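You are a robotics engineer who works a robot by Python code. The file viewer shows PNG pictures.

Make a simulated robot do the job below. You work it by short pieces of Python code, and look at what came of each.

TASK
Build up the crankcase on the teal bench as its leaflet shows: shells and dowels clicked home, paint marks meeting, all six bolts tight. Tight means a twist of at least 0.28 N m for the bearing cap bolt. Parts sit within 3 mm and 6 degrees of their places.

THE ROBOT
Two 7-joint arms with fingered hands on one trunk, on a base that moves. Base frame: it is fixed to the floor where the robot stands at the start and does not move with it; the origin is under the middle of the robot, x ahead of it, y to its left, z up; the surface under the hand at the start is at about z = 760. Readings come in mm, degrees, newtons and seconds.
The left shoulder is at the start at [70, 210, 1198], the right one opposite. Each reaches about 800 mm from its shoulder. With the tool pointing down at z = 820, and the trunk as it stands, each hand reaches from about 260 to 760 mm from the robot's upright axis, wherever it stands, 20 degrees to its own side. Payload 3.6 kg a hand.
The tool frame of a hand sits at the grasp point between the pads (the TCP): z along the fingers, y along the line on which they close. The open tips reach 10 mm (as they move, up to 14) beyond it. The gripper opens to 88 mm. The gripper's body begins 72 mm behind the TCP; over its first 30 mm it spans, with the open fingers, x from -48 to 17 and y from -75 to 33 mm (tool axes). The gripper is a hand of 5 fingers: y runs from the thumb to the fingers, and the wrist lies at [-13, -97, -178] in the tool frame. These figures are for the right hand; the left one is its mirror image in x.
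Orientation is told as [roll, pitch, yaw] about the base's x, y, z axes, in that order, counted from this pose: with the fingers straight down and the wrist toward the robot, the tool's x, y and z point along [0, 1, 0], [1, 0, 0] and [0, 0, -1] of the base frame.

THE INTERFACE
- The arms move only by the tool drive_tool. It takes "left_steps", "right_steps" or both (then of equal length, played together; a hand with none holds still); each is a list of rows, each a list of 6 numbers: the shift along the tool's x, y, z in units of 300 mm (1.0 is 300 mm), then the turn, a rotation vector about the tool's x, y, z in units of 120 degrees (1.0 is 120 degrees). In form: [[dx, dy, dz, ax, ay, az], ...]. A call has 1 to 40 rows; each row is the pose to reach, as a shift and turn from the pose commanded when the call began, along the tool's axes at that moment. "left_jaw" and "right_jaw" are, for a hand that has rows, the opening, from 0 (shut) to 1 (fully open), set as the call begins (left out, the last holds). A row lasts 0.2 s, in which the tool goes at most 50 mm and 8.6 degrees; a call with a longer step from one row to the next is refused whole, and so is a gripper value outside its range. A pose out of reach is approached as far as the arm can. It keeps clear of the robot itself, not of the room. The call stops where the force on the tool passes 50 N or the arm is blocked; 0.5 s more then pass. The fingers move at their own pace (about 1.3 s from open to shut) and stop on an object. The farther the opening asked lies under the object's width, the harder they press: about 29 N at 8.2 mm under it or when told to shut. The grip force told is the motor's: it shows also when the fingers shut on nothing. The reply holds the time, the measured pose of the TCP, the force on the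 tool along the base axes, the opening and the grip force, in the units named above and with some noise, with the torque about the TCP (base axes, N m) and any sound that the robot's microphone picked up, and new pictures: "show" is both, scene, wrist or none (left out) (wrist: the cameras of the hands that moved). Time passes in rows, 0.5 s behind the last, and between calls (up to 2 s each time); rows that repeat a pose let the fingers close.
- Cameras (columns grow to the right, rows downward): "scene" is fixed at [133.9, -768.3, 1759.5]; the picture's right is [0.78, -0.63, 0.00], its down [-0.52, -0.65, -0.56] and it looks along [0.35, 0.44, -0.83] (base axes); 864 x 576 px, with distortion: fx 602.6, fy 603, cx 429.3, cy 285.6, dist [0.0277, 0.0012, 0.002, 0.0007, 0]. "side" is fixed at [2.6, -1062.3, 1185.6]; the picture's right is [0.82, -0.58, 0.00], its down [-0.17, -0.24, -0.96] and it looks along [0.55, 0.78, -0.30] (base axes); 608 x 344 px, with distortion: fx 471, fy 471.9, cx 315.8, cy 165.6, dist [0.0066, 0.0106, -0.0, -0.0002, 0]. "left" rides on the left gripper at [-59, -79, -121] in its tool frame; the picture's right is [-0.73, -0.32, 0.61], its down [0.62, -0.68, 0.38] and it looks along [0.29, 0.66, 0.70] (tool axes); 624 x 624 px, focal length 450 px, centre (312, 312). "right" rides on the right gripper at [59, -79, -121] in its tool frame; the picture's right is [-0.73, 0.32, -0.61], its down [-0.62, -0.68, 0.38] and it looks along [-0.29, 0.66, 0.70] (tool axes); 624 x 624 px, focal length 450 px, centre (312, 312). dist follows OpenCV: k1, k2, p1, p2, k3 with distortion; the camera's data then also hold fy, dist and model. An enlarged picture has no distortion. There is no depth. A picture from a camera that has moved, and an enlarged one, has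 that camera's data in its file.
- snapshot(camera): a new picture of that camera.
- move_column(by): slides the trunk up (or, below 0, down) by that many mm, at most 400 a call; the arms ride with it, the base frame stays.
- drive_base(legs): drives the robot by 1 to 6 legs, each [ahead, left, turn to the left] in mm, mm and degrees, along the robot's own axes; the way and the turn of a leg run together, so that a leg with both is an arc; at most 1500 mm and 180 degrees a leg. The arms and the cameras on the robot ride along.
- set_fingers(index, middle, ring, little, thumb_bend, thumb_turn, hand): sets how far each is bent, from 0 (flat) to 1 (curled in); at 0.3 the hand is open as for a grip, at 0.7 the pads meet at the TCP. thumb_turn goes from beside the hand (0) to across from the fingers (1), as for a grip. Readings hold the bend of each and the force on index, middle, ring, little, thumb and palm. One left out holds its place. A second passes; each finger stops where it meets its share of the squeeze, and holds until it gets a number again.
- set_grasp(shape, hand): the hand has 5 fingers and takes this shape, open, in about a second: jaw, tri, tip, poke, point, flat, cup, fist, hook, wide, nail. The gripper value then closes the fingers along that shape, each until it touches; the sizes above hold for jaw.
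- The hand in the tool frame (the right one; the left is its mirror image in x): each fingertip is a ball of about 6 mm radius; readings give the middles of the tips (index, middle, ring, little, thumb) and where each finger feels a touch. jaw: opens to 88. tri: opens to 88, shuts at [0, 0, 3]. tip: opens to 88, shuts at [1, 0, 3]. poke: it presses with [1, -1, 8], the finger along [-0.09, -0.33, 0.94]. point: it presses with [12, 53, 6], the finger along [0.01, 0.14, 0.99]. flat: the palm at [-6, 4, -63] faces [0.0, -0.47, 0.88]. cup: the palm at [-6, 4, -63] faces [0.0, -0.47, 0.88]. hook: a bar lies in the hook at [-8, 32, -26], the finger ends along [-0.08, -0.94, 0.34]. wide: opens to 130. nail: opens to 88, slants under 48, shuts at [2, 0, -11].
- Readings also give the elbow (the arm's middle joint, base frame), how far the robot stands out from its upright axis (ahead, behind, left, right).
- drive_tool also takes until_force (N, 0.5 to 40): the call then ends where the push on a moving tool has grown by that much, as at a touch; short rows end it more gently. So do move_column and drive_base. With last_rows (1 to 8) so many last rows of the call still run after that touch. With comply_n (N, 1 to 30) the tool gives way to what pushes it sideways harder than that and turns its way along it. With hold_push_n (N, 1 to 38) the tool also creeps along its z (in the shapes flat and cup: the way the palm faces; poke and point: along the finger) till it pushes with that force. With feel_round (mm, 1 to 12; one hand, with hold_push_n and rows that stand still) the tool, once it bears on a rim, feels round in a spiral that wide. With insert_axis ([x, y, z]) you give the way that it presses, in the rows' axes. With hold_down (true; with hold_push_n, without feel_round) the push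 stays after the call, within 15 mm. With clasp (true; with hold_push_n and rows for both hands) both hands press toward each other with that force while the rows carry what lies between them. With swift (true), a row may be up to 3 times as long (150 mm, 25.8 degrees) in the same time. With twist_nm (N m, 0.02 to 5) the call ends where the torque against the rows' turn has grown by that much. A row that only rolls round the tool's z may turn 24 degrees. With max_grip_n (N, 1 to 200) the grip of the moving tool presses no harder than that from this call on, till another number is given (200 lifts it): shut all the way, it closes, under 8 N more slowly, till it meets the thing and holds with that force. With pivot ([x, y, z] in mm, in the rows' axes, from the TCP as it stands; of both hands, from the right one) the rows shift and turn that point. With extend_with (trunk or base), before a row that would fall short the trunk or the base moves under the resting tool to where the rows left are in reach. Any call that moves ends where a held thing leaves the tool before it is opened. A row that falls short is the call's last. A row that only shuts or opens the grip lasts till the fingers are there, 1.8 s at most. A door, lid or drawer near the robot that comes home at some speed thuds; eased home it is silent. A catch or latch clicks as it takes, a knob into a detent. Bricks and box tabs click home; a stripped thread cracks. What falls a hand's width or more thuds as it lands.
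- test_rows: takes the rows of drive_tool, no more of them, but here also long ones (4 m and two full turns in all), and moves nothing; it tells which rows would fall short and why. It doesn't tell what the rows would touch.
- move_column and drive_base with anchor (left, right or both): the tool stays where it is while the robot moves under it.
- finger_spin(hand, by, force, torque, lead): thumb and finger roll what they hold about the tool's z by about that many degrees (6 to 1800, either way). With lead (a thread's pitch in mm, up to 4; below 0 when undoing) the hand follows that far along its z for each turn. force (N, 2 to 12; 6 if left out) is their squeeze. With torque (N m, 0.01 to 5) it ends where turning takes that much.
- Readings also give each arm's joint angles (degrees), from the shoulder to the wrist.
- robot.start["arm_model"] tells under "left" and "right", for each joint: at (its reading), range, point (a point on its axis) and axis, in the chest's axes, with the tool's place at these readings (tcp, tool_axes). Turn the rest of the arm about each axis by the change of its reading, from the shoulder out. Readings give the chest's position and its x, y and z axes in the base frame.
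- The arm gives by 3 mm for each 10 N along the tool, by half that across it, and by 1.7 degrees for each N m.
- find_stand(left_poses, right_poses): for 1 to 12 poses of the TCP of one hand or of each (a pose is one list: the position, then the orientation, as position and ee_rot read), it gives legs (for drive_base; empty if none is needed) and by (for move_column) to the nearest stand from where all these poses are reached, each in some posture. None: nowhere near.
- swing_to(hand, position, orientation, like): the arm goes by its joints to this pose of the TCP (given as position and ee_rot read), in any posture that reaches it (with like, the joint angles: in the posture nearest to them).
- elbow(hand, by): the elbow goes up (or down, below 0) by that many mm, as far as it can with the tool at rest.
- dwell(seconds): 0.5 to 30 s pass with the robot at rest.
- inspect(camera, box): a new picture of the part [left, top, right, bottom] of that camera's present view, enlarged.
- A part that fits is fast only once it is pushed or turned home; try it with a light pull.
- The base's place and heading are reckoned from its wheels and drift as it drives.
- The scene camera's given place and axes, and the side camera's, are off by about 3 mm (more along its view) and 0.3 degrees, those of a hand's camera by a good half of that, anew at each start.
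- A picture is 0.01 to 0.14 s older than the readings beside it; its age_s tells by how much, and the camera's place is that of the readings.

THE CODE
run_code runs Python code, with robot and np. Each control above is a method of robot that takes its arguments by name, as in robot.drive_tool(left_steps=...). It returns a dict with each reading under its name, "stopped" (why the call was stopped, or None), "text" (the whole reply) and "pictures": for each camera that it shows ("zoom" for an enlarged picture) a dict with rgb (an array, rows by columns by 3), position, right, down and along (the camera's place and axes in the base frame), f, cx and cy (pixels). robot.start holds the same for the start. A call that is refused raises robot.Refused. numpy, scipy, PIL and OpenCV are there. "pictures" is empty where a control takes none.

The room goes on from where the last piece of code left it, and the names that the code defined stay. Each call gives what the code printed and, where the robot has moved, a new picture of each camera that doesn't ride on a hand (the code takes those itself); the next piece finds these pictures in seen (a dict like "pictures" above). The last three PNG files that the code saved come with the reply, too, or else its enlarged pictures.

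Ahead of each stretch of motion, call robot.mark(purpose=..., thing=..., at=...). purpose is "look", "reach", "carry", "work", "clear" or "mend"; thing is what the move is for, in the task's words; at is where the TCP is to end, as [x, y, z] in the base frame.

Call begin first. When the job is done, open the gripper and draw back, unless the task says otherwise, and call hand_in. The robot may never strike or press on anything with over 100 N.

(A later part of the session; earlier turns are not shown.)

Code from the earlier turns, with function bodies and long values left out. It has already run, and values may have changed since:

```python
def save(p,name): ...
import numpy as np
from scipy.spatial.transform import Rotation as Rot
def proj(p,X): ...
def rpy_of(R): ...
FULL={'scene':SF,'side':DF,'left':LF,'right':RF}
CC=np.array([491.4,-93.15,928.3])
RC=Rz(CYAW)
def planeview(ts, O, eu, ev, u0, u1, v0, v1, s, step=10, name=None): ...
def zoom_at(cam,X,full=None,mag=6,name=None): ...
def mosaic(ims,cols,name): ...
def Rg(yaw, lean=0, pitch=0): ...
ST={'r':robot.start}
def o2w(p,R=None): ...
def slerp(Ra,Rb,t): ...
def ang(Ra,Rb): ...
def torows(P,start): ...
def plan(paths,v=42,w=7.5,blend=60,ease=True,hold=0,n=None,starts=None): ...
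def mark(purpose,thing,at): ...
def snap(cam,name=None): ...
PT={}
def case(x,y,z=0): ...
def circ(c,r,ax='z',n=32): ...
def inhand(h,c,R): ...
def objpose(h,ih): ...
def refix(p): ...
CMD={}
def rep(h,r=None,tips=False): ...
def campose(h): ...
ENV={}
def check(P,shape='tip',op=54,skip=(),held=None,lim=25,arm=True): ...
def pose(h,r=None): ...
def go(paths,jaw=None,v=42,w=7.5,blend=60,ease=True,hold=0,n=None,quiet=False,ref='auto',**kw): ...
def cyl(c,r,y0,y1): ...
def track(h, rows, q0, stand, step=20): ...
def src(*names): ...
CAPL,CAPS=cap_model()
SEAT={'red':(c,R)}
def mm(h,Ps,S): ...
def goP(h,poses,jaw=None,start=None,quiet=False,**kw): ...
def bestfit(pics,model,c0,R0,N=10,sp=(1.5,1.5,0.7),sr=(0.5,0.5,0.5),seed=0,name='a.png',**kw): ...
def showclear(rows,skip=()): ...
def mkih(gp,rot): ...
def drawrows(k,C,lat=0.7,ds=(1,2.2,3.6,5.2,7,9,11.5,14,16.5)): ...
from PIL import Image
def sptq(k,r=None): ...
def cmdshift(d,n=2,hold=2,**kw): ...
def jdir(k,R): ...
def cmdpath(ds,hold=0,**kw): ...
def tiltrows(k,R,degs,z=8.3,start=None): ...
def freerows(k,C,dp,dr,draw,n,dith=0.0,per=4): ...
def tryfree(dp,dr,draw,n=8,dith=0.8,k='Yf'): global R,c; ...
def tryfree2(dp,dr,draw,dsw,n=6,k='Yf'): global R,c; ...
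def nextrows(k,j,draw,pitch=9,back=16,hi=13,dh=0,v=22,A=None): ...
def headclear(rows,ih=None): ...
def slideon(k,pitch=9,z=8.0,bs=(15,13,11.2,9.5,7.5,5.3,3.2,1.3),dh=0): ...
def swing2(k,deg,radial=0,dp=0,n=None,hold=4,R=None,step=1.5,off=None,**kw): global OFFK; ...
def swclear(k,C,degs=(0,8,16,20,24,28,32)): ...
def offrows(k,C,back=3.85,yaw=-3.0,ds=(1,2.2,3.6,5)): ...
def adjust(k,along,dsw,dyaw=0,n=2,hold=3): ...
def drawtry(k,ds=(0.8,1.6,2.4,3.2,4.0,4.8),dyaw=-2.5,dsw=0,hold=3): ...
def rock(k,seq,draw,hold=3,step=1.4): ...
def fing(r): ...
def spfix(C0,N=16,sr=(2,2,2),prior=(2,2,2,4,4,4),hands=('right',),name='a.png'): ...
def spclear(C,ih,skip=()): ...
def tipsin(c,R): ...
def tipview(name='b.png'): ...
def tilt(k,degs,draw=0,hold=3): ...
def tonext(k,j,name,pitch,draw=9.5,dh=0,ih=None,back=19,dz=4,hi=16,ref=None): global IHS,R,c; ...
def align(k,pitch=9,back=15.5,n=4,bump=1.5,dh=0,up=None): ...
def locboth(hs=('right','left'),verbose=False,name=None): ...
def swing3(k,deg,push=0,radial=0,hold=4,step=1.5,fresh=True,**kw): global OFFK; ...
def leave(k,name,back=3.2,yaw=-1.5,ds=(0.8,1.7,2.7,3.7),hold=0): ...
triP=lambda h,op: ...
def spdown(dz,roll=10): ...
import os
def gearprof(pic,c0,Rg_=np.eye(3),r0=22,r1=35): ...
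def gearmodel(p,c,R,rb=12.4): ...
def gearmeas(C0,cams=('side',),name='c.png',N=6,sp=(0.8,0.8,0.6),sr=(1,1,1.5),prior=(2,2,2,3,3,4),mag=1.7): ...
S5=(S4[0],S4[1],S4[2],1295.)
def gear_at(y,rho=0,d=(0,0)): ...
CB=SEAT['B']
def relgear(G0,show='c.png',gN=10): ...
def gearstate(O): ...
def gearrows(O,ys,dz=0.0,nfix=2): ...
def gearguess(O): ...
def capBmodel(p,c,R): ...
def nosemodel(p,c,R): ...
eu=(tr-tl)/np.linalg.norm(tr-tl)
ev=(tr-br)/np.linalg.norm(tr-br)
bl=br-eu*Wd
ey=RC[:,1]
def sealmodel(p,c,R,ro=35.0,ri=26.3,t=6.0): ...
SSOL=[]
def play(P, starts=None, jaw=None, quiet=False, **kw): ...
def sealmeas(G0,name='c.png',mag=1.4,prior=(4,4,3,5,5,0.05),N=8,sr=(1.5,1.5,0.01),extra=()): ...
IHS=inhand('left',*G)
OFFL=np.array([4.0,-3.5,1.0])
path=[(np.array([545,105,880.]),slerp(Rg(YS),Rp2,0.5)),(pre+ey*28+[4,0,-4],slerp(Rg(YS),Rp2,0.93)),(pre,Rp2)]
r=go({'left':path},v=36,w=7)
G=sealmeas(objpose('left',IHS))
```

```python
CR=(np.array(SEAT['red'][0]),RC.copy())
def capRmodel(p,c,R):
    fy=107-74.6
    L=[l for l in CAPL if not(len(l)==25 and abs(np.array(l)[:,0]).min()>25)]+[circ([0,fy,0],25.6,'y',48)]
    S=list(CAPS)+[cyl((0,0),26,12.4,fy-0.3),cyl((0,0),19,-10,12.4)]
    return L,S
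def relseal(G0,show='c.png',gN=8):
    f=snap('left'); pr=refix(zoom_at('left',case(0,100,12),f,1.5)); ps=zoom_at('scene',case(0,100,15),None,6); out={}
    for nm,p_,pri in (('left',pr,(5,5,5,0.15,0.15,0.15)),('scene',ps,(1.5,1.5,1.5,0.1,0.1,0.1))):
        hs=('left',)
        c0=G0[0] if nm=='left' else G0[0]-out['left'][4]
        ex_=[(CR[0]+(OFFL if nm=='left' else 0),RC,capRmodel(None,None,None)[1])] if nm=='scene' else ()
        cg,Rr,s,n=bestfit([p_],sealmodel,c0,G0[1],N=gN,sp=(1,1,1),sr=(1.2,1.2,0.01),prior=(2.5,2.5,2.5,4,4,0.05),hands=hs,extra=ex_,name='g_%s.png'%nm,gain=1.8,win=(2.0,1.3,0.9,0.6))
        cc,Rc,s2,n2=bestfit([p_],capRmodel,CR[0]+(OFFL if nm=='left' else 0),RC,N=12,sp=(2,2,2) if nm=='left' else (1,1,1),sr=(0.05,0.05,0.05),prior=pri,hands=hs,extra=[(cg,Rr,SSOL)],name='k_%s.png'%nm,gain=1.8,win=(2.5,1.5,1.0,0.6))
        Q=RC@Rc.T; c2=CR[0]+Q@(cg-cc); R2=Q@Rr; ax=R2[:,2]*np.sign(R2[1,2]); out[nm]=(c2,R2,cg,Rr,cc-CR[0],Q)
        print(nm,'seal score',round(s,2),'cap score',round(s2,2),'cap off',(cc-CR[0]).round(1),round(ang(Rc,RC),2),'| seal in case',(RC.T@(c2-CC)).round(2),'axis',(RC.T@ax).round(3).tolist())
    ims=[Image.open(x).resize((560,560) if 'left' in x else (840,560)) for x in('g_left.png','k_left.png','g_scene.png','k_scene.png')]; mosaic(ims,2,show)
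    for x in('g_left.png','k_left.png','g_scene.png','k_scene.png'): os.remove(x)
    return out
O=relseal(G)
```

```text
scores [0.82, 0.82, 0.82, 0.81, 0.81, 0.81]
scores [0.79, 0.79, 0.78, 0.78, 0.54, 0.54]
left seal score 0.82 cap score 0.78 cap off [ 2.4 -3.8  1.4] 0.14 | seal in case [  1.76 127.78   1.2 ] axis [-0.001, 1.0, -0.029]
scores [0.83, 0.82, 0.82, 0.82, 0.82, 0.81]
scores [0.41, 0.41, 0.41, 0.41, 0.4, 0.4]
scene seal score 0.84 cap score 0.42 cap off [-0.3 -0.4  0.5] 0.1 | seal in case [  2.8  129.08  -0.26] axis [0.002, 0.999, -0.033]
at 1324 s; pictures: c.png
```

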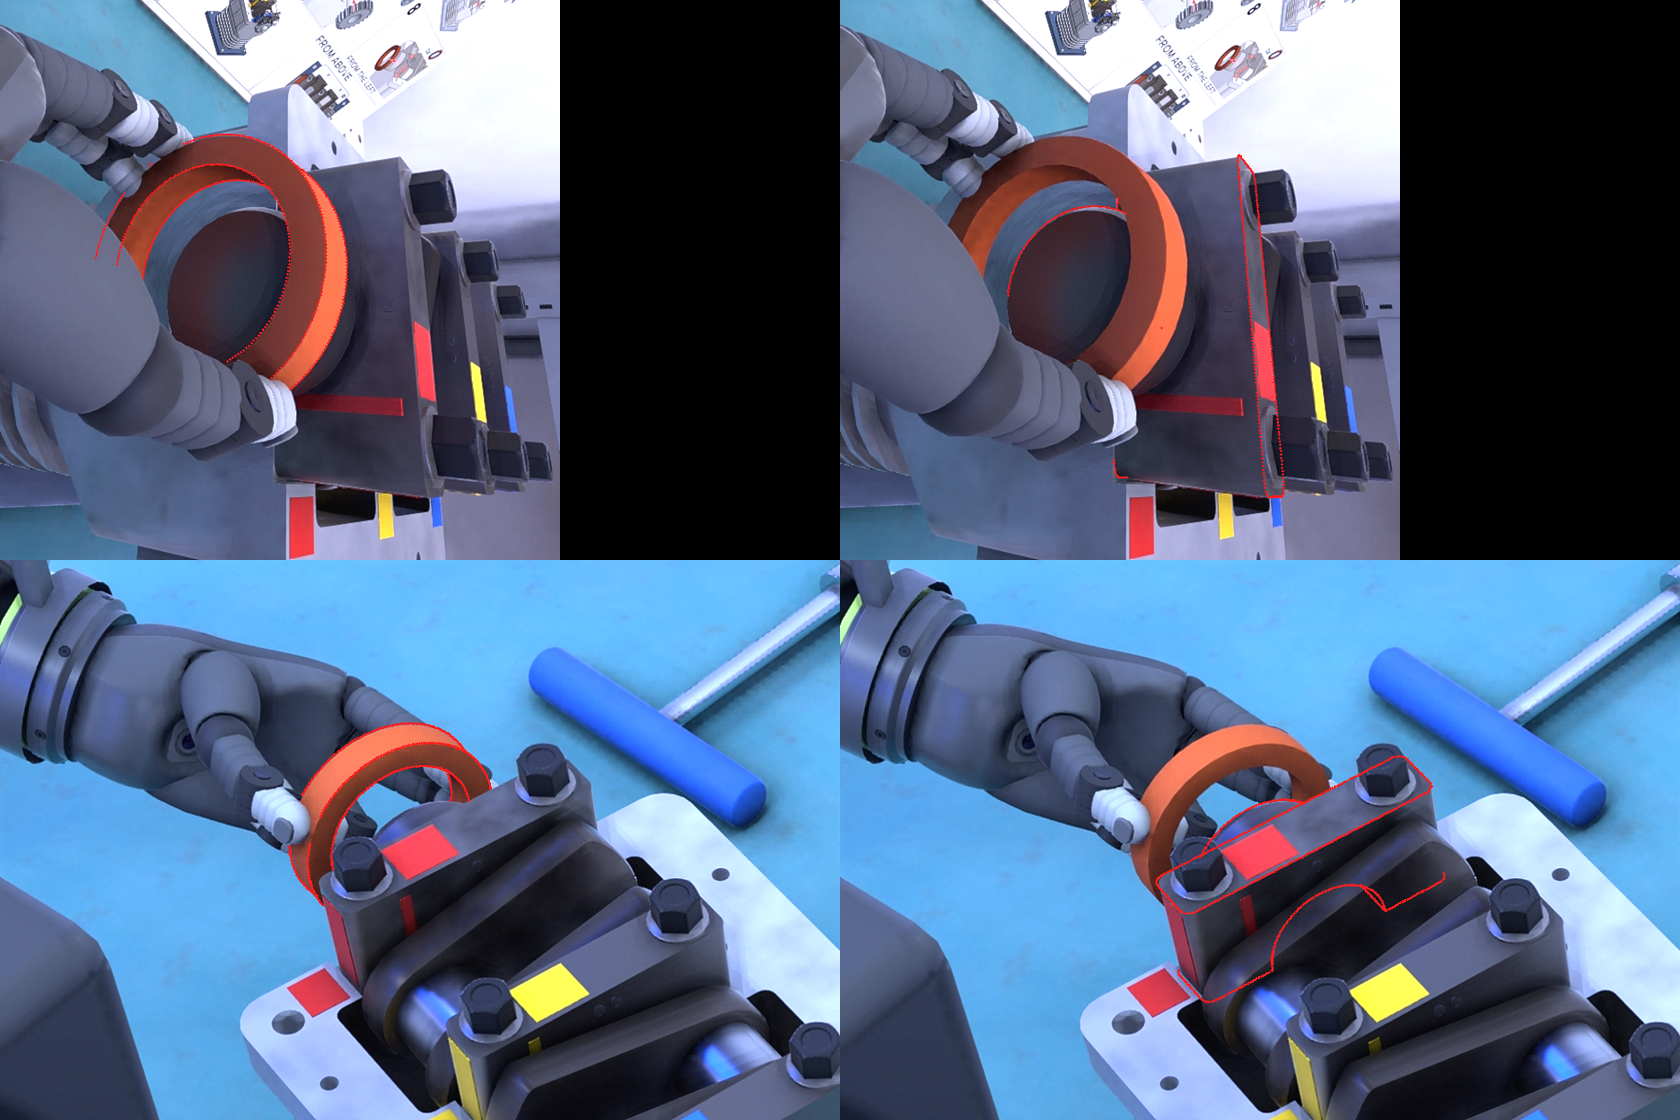

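```python
def sealstate(O):
    c1,c2=O['left'][0],O['scene'][0]; d1=c1+O['left'][4]-o2w(campose('left')[0]); d1/=np.linalg.norm(d1); d2=c2-FULL['scene']['position']; d2/=np.linalg.norm(d2)
    A1=(np.eye(3)-np.outer(d1,d1))/0.25**2+np.outer(d1,d1)/1.2**2; A2=(np.eye(3)-np.outer(d2,d2))/0.35**2+np.outer(d2,d2)/4**2
    c=np.linalg.solve(A1+A2,A1@c1+A2@c2); a=[O[k][1][:,2]*np.sign(O[k][1][1,2]) for k in('left','scene')]; a=a[0]*0.6+a[1]*0.4; a/=np.linalg.norm(a)
    print('seal in case',(RC.T@(c-CC)).round(2).tolist(),(RC.T@a).round(3).tolist()); return c,a
def sealrows(O,ys,dx=0.0,dz=0.0,nfix=2):
    c2,ax=sealstate(O); p,Rt=o2w(*CMD['left']); g=c2+O['left'][4]+(p-pose('left')[0]); Q=Rot.align_vectors([RC[:,1]],[ax])[0].as_rotvec(); rows=[]; gc=RC.T@(c2-CC)
    for i,y in enumerate(ys):
        s=min(1,(i+1)/nfix); Qs=Rot.from_rotvec(Q*s).as_matrix(); d=RC@np.array([(dx-gc[0])*s,y-gc[1],(dz-gc[2])*s]); rows.append((g+d+Qs@(p-g),Qs@Rt))
    return rows,(p,Rt)
IHS=inhand('left',O['left'][2],O['left'][3])
rows,st=sealrows(O,[124,119,116,115.3])
r=goP('left',rows,start=st,quiet=True); rep('left',tips=True)
O=relseal(objpose('left',IHS)); sealstate(O)
```

```text
seal in case [1.9, 127.53, 1.26] [0.001, 1.0, -0.031]
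t=1324.8 left p=[496.74  23.34 928.8 ] rpy=[-91.3   30.16  -1.1 ] F=[ 0.3  0.1 -0.1] T=[0.   0.01 0.03] w=67.0 g=9.6 ff=[0.5, 6.6, 0.0, 0.1, 6.9, 0.0] q=[19.2, 50.0, -43.3, 73.4, 142.3, -55.5, 6.3] cz=1295.1
  tips [[-7.3, 39.8, 4.8], [7.8, 34.4, 3.3], [21.9, -3.6, -55.1], [30.7, -4.8, -58.9], [0.1, -38.0, 3.0]] bend [0.38, 0.44, 1.0, 1.0, 0.41, 0.99]
scores [0.8, 0.79, 0.79, 0.79, 0.79, 0.79]
scores [0.76, 0.75, 0.75, 0.73, 0.58, 0.57]
left seal score 0.79 cap score 0.75 cap off [ 2.  -4.8  1.3] 0.13 | seal in case [  0.37 114.88  -0.18] axis [-0.0, 1.0, -0.005]
scores [0.88, 0.88, 0.87, 0.86, 0.86, 0.86]
scores [0.47, 0.47, 0.46, 0.46, 0.46, 0.45]
scene seal score 0.88 cap score 0.47 cap off [-0.8 -1.   1.1] 0.09 | seal in case [  1.81 117.28  -2.49] axis [0.001, 1.0, -0.018]
seal in case [0.51, 114.91, -0.13] [0.0, 1.0, -0.01]
at 1325 s; pictures: scene, side, c.png
```

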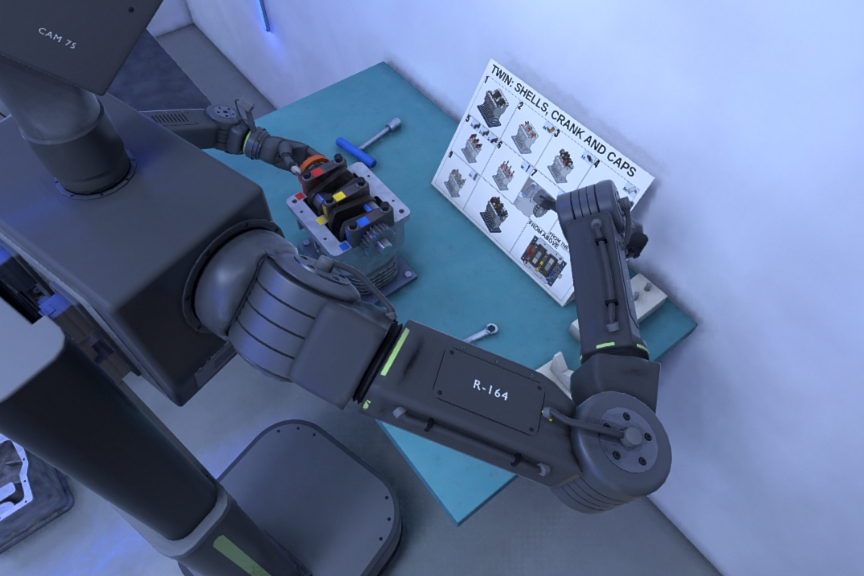

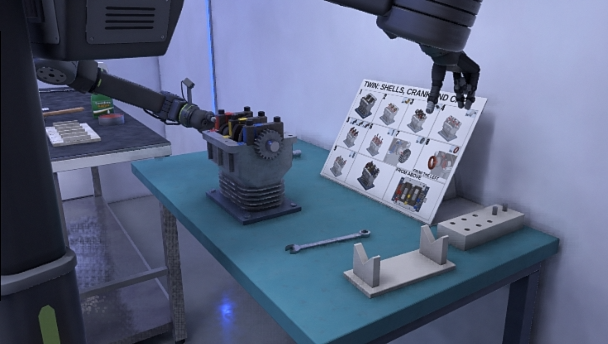

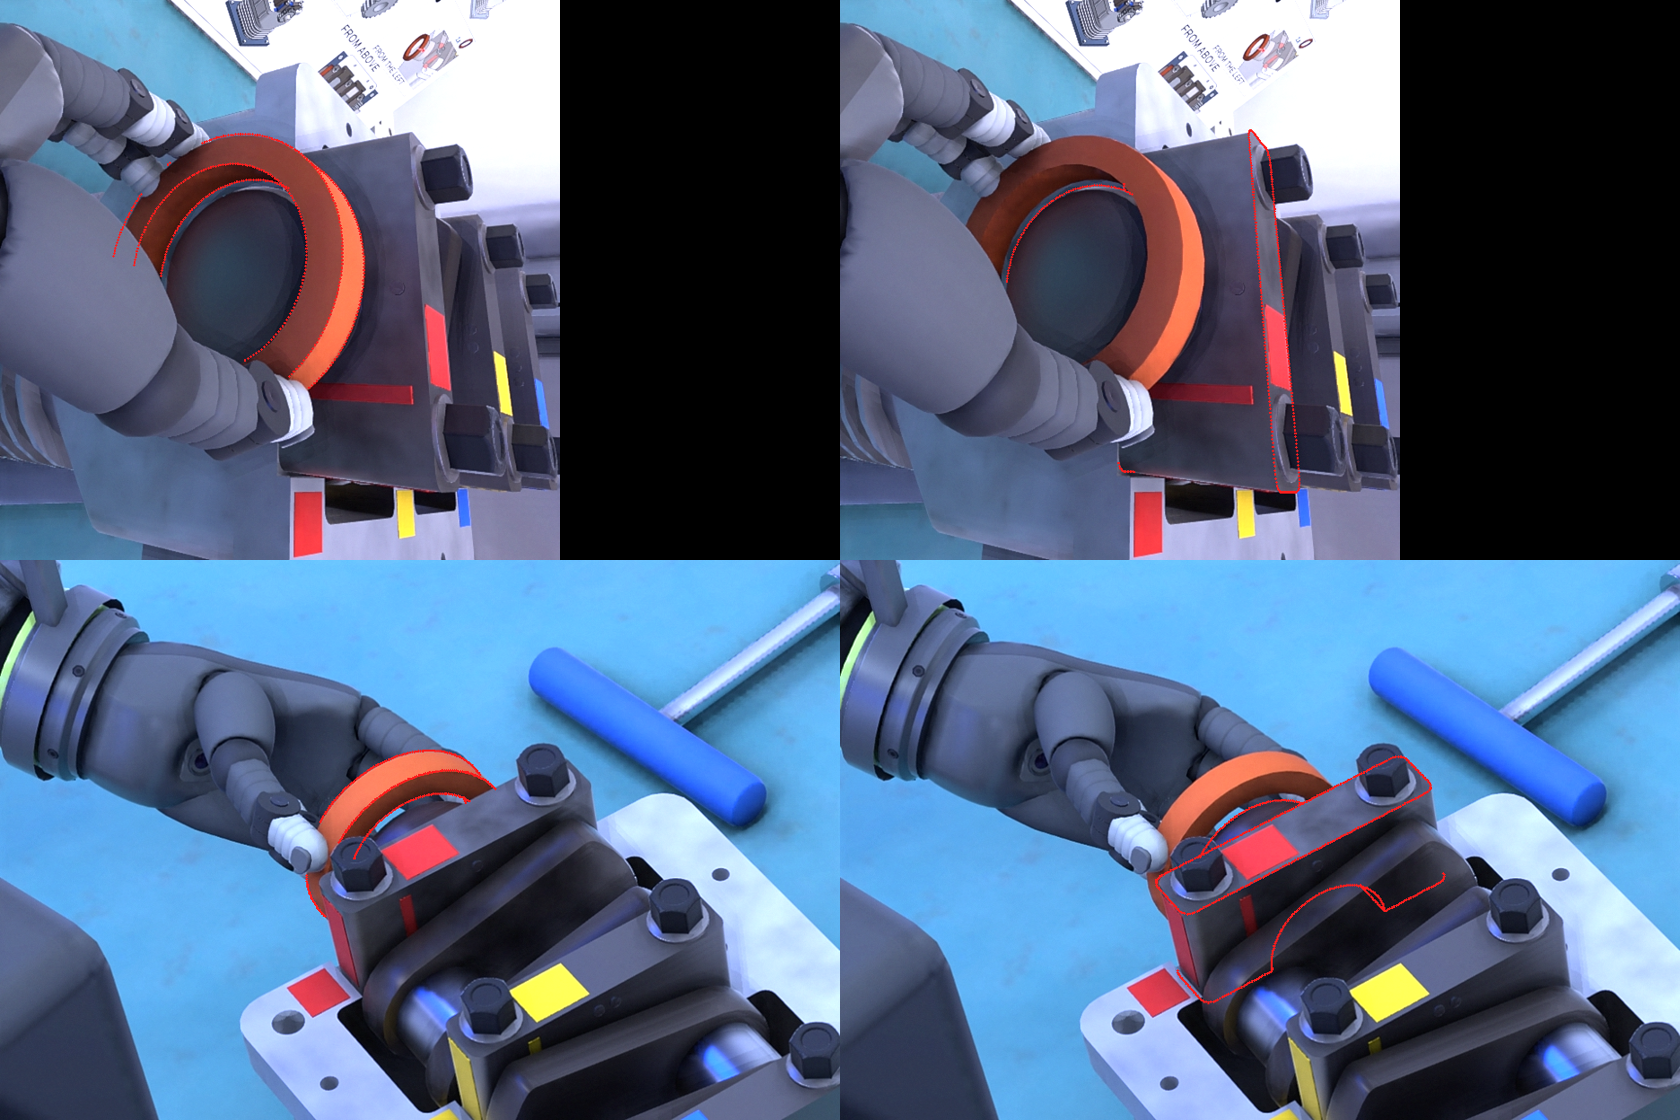

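```python
IHS=inhand('left',O['left'][2],O['left'][3])
rows,st=sealrows(O,[114.3,113.2,112,110.5,108.5,106],nfix=2)
mark('work','push the seal ring onto the rear flange',rows[-1][0]-ey*13)
p1=pose('left')[0]
r=goP('left',rows,start=st,quiet=True,until_force=3); rep('left',tips=True); print(RC.T@(pose('left')[0]-p1))
O=relseal(objpose('left',IHS)); sealstate(O)
```

```text
seal in case [0.51, 114.91, -0.13] [0.0, 1.0, -0.01]
t=1326.4 left p=[496.06  15.46 929.48] rpy=[-90.77  30.01  -0.8 ] F=[ 0.5 -0.5 -0.5] T=[ 0.   -0.01  0.  ] w=67.0 g=10.3 ff=[0.4, 6.9, 0.1, 0.0, 7.0, 0.1] q=[18.4, 50.2, -43.3, 75.6, 141.7, -53.6, 6.6] cz=1295.1
  tips [[-6.8, 39.0, 5.4], [8.4, 34.8, 5.0], [21.9, -3.6, -55.1], [30.7, -4.8, -58.9], [0.7, -36.7, 3.3]] bend [0.38, 0.44, 1.0, 1.0, 0.41, 0.99]
[-0.52 -7.89  0.67]
scores [0.71, 0.71, 0.71, 0.71, 0.71, 0.7]
scores [0.67, 0.67, 0.67, 0.67, 0.63, 0.63]
left seal score 0.71 cap score 0.67 cap off [ 2.3 -3.   0.8] 0.15 | seal in case [ -0.31 105.02  -0.34] axis [-0.0, 1.0, 0.002]
scores [0.82, 0.81, 0.81, 0.81, 0.81, 0.81]
scores [0.45, 0.45, 0.45, 0.45, 0.45, 0.45]
scene seal score 0.8 cap score 0.45 cap off [-0.2 -0.3  0.3] 0.05 | seal in case [ -0.26 105.97  -0.27] axis [-0.0, 1.0, -0.003]
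seal in case [-0.37, 105.81, -0.27] [-0.0, 1.0, -0.0]
at 1326 s; pictures: scene, side, c.png
```

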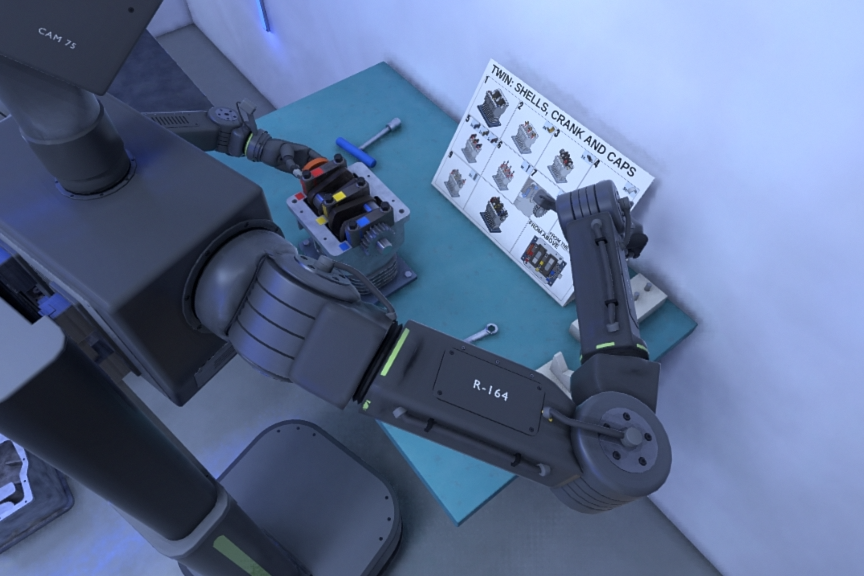

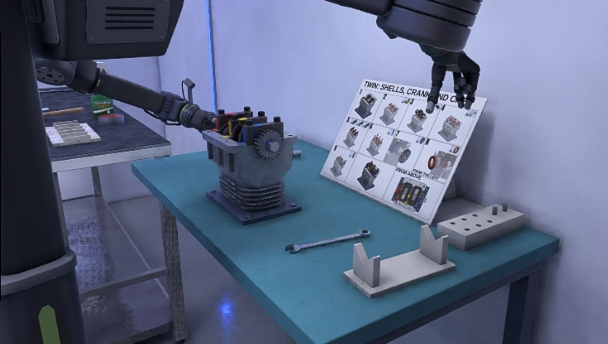

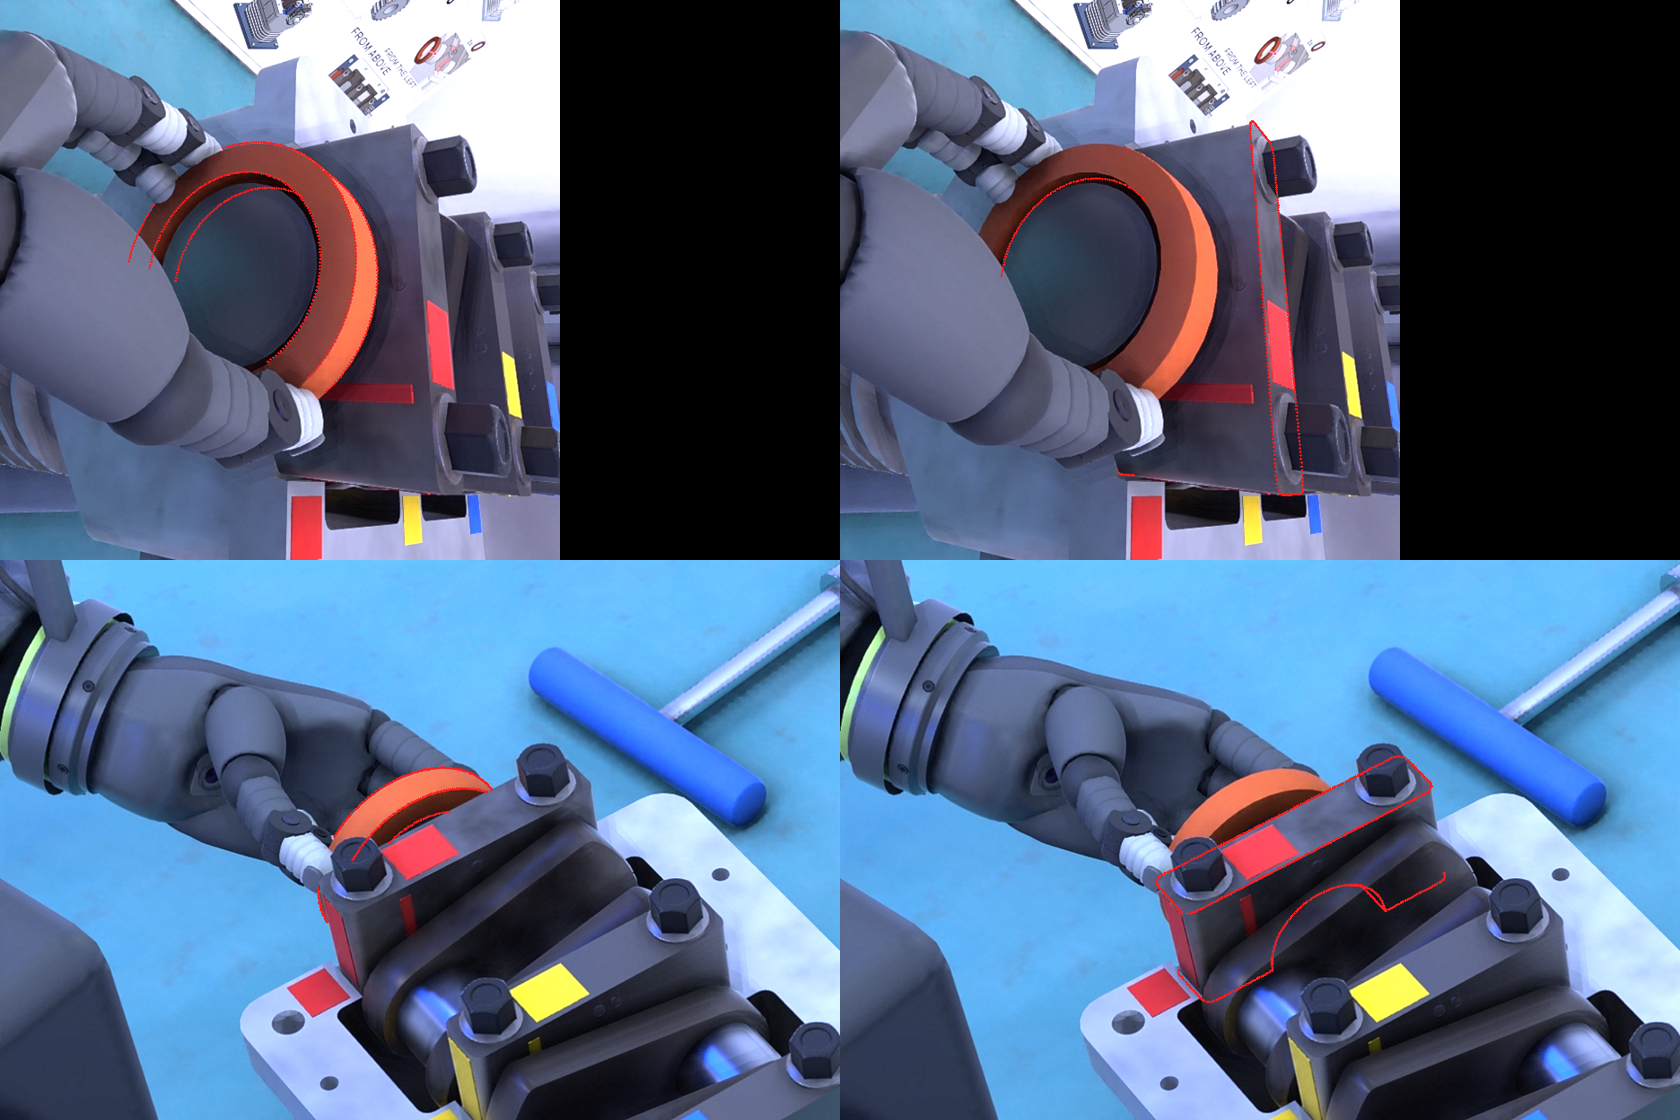

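```python
ts=[zoom_at('side',bl+eu*330+ev*45,None,6)]
try:
    t2=[zoom_at('scene',bl+eu*330+ev*45,None,6)]
except Exception as e: print(e)
f=snap('right'); print(proj(f,bl+eu*330+ev*45))
f2=snap('left'); t3=[refix(zoom_at('left',bl+eu*330+ev*45,f2,6))]; print(proj(f2,bl+eu*330+ev*45))
im1=planeview(ts,bl,eu,ev,280,390,5,90,7,0); im3=planeview(t3,bl,eu,ev,280,390,5,90,7,0)
mosaic([im1,im3],2,'c.png'); save(f,'b.png')
```

```text
[[ -7.56 271.13]]
[[419.28 271.2 ]]
at 1326 s; pictures: c.png, b.png
```

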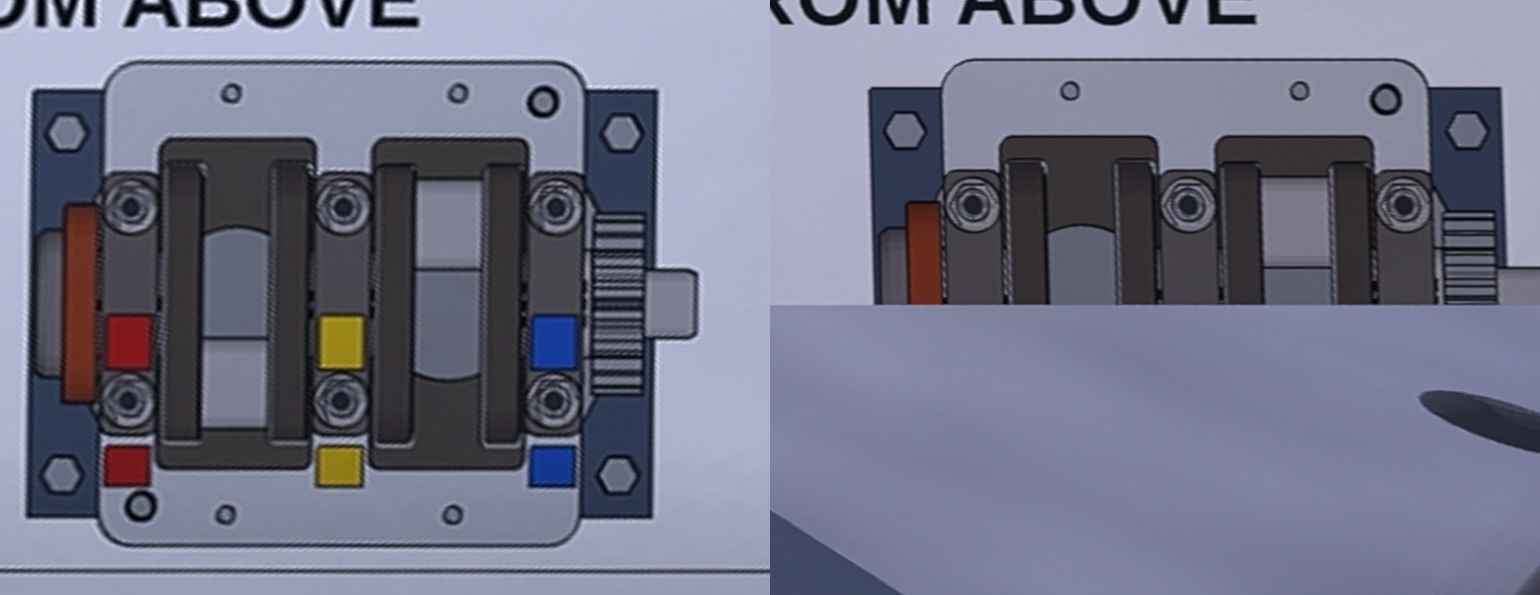

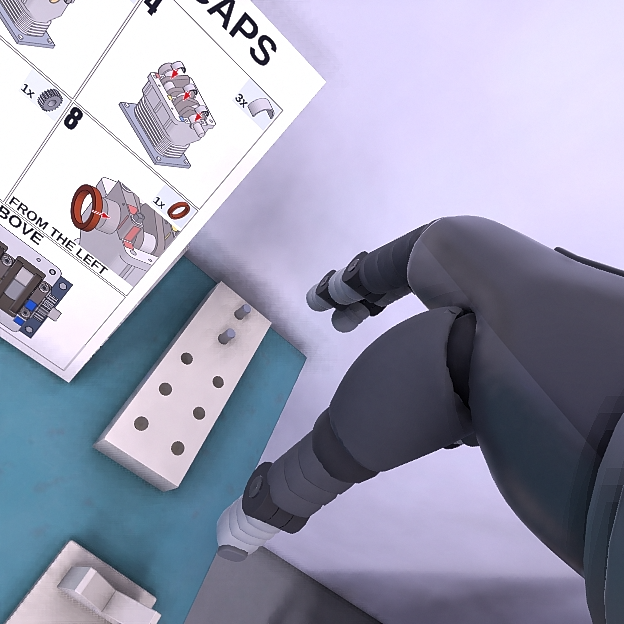

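```python
IHS=inhand('left',O['left'][2],O['left'][3]); print(IHS[0])
pc,Rc_=o2w(*CMD['left']); p1=pose('left')[0]
rows=[(pc-ey*y,Rc_) for y in (3,6.5,9.5,11.5,13,14,15,15.8)]
r=goP('left',rows,start=(pc,Rc_),quiet=True,until_force=3); rep('left',tips=True); print(RC.T@(pose('left')[0]-p1)); print([l for l in r['text'].split('\n') if 'touch' in l])
O=relseal(objpose('left',IHS)); sealstate(O)
```

```text
[0.51 0.8  6.96]
t=1328.2 left p=[495.73   0.28 928.66] rpy=[-90.82  29.99  -0.85] F=[-0.4  1.3 -1.9] T=[ 0.01  0.   -0.03] w=65.6 g=10.2 ff=[0.7, 7.1, 0.1, 0.1, 7.2, 0.0] q=[17.6, 49.9, -43.7, 78.3, 140.8, -51.0, 7.7] cz=1295.1
  tips [[-8.2, 39.3, 5.1], [7.7, 34.0, 2.5], [21.9, -3.6, -55.1], [30.7, -4.8, -58.9], [-0.7, -37.0, 3.0]] bend [0.39, 0.44, 1.0, 1.0, 0.41, 0.99]
[ -0.02 -15.18  -0.82]
['left_touch: [[-8.0, 34.2, 3.0], [6.3, 31.8, 3.3], -, -, [1.3, -33.6, 2.4]]']
scores [0.57, 0.57, 0.57, 0.56, 0.56, 0.56]
scores [0.64, 0.64, 0.64, 0.64, 0.64, 0.56]
left seal score 0.57 cap score 0.65 cap off [ 2.8 -2.8  0.9] 0.06 | seal in case [-0.1  90.15  0.02] axis [-0.001, 1.0, -0.01]
scores [0.53, 0.53, 0.23, 0.21, 0.21, 0.19]
scores [0.45, 0.44, 0.43, 0.43, 0.43, 0.43]
scene seal score 0.51 cap score 0.42 cap off [ 0.8  0.3 -0.5] 0.05 | seal in case [-0.68 89.58  0.54] axis [-0.0, 0.998, -0.061]
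seal in case [-0.21, 90.2, -0.02] [-0.001, 1.0, -0.031]
at 1328 s; pictures: scene, side, c.png
```

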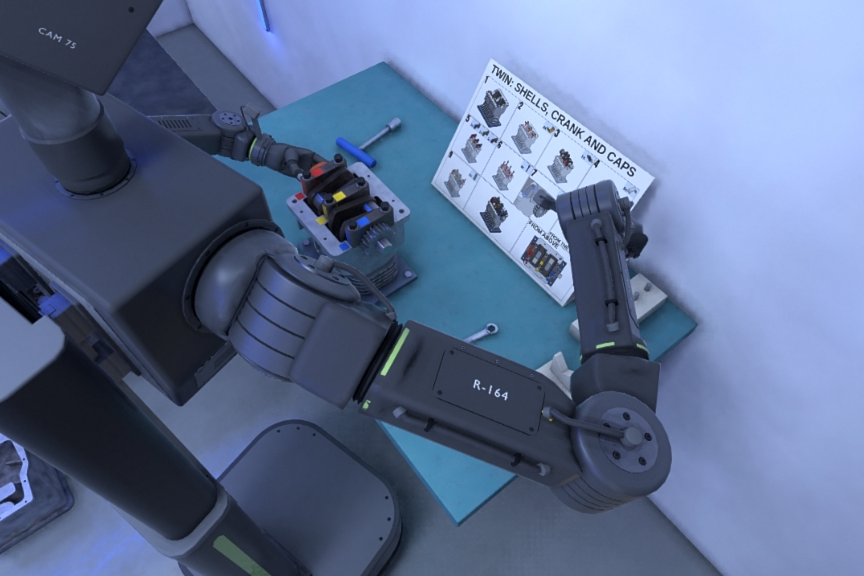

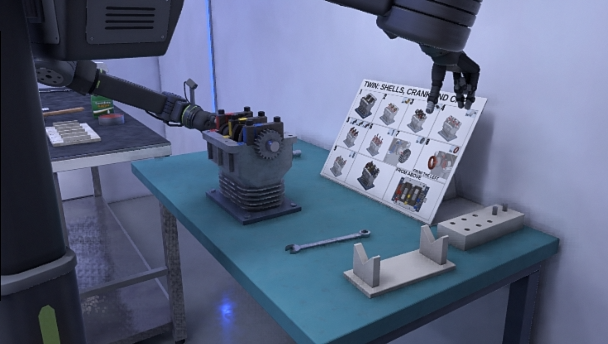

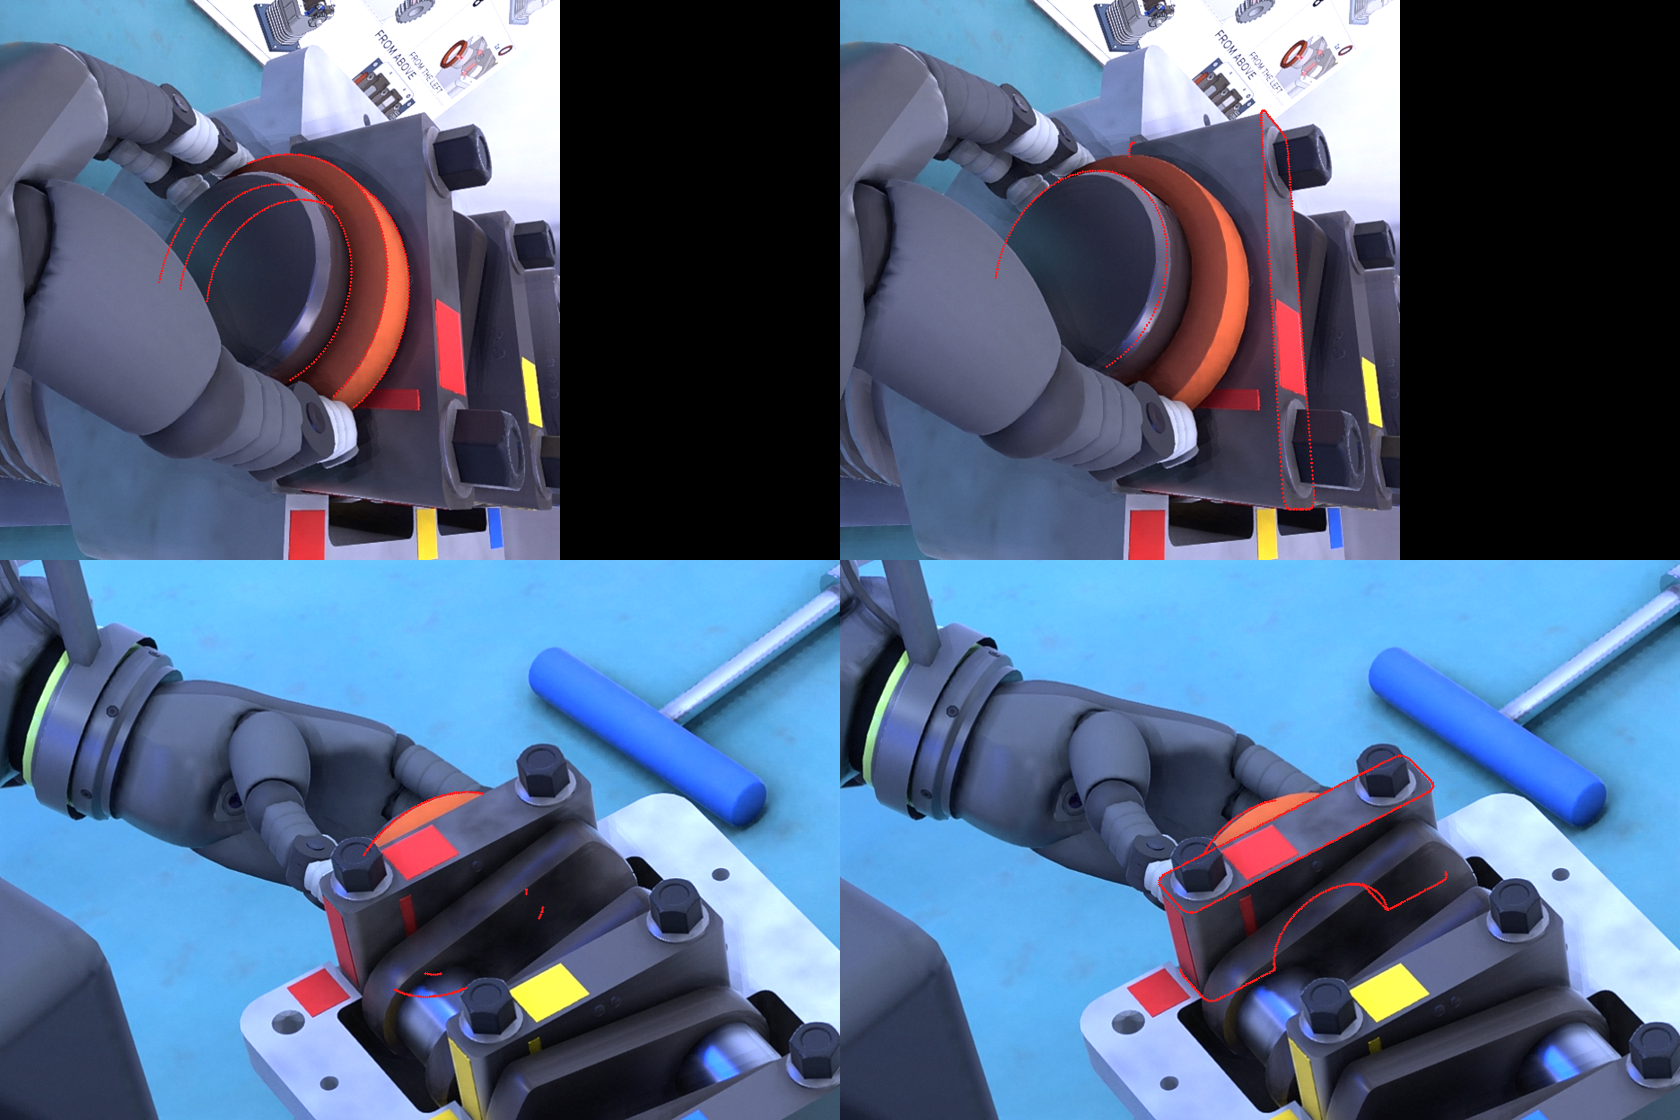

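```python
ENV['seal']=(case(0,91,0),RC,np.array([35.,6,35]))
pl,Rl=pose('left')
PARKL=(np.array([425,141,1160.]),Rg(-63.6,0,0))
print(rpy_of(PARKL[1]))
for pk in [(np.array([425,141,1160.]),Rg(-63.6)),(np.array([440,150,1150.]),Rg(-50)),(np.array([450,150,1120.]),Rg(-55)),(np.array([450,170,1100.]),Rg(-55))]:
    path=[(pl+ey*70,Rl),(np.array([475,130,1030.]),slerp(Rl,pk[1],0.5)),pk]
    P,_=plan({'left':path}); v,Q=track('left',P['left'],ST['r']['left_joint angles'],S5); print(pk[0],round(v,1),None if Q is None else Q[-1].round(),len(P['left']),round(mm('left',[pk],S5),1))
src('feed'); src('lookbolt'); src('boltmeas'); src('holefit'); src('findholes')
```

```text
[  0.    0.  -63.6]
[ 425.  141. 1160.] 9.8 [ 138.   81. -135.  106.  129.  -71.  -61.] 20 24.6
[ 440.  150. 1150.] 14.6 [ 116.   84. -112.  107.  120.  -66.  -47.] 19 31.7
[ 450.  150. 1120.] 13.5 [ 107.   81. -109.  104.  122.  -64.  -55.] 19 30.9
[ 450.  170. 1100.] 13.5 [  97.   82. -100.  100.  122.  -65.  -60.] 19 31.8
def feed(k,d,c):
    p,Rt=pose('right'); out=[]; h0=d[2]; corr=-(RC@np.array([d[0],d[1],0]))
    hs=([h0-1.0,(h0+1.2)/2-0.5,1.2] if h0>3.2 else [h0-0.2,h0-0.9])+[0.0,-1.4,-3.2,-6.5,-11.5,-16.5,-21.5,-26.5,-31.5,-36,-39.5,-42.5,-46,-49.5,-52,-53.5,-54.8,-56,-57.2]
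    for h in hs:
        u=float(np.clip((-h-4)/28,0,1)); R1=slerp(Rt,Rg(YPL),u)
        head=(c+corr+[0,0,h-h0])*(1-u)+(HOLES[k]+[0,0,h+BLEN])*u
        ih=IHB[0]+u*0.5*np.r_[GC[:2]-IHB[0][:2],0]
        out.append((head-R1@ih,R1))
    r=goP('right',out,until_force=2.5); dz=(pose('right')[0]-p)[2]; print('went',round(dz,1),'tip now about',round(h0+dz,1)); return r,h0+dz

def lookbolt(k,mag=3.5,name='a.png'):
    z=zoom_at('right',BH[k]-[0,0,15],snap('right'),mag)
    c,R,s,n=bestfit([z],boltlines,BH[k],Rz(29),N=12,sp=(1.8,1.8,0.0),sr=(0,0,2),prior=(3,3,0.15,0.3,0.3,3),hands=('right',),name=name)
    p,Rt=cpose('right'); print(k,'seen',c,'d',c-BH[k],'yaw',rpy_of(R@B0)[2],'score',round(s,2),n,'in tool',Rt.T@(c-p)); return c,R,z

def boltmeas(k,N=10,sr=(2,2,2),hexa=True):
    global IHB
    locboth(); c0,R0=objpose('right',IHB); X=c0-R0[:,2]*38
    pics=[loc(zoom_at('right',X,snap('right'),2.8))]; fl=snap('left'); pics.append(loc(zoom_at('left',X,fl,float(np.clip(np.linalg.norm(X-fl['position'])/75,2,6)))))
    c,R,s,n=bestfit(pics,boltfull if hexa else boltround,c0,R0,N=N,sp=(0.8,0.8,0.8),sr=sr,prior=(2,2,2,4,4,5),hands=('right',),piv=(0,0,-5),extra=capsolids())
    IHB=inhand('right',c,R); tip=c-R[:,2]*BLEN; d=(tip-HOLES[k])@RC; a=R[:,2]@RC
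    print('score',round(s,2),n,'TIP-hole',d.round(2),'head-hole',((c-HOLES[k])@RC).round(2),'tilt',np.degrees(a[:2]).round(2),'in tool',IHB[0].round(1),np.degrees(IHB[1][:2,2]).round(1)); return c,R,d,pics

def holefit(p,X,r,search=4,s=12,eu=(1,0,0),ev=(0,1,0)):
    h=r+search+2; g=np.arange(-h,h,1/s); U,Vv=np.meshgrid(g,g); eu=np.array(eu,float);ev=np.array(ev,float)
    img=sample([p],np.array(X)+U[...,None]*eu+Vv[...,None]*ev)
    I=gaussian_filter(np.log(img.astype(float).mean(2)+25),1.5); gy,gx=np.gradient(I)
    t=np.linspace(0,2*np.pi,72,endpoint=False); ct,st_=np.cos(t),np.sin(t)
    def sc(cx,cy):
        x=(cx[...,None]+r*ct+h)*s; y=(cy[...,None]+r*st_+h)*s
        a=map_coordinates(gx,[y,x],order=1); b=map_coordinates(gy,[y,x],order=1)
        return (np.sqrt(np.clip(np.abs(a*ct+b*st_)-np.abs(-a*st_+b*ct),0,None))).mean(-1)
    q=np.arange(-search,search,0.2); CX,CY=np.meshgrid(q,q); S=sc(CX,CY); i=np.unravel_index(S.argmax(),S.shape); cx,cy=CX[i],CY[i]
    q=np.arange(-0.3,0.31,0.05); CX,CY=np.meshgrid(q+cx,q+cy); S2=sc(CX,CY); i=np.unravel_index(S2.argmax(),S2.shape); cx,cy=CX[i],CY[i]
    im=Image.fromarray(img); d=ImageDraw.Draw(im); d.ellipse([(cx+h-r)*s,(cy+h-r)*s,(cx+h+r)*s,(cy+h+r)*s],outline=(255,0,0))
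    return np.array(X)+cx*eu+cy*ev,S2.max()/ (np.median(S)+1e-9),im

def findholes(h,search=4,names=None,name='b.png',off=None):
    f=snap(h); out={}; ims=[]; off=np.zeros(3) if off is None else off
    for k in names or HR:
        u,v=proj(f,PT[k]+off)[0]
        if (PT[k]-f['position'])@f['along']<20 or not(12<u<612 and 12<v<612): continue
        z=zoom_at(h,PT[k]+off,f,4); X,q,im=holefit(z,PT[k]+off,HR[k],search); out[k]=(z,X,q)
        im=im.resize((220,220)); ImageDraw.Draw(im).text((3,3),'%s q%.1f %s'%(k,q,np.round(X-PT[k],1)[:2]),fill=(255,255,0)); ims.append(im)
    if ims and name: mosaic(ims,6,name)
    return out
at 1328 s; pictures: none, as the robot has not moved
```

```python
PARKL=(np.array([445,150,1130.]),Rg(-55))
path=[(pl+ey*60,Rl),(np.array([478,118,1030.]),slerp(Rl,PARKL[1],0.5)),PARKL]
P,_=plan({'left':path},starts={'left':(pl,Rl)}); rows=[(pl+ey*0.3,Rl),(pl+ey*0.8,Rl)]+P['left']
check({'left':rows},'tri',88,('seal',)); print([l for l in robot.test_rows(left_steps=torows(rows,(pl,Rl)))['text'].split('\n') if 'fingertips' not in l])
mark('clear','seal ring',PARKL[0])
r=play({'left':rows},starts={'left':(pl,Rl)},jaw={'left':1.0})
f=snap('left'); a=zoom_at('left',case(0,80,0),f,3,'c.png')
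```

```text
left hand clearance {'flange': (2.1, 0, (-7, 50, 3)), 'body': (-0.9, 0, (7, 50, 3)), 'crankin': (19.4, 0, (0, -50, 3)), 'kflange': (6.3, 0, (23, 0, -28)), 'sh': (14.5, 0, (0, -50, 3)), 'capR': (-2.1, 0, (0, -50, 3)), 'hRn': (9.1, 0, (0, -50, 3))} 
   arm (min,max over elbow, row) {} 
   margins [27, 26, 24, 21, 23, 22, 21, 21, 20, 21, 20, 20, 21, 20, 20, 21, 26, 28, 30, 30, 29]
['every row is in reach']
t=1334.0 left p=[ 445.45  149.43 1130.1 ] rpy=[ -0.03   0.16 -54.93] F=[ 0.   0.  -0.3] T=[ 0.01 -0.03 -0.01] w=86.2 g=0.0 ff=[0.0, 0.1, 0.1, 0.1, 0.0, 0.0] q=[49.0, 80.5, -41.5, 105.1, 113.4, -74.4, -49.6] cz=1293.6
   err [ 0.45 -0.57  0.1 ] 0.18
at 1334 s; pictures: scene, side, c.png
```

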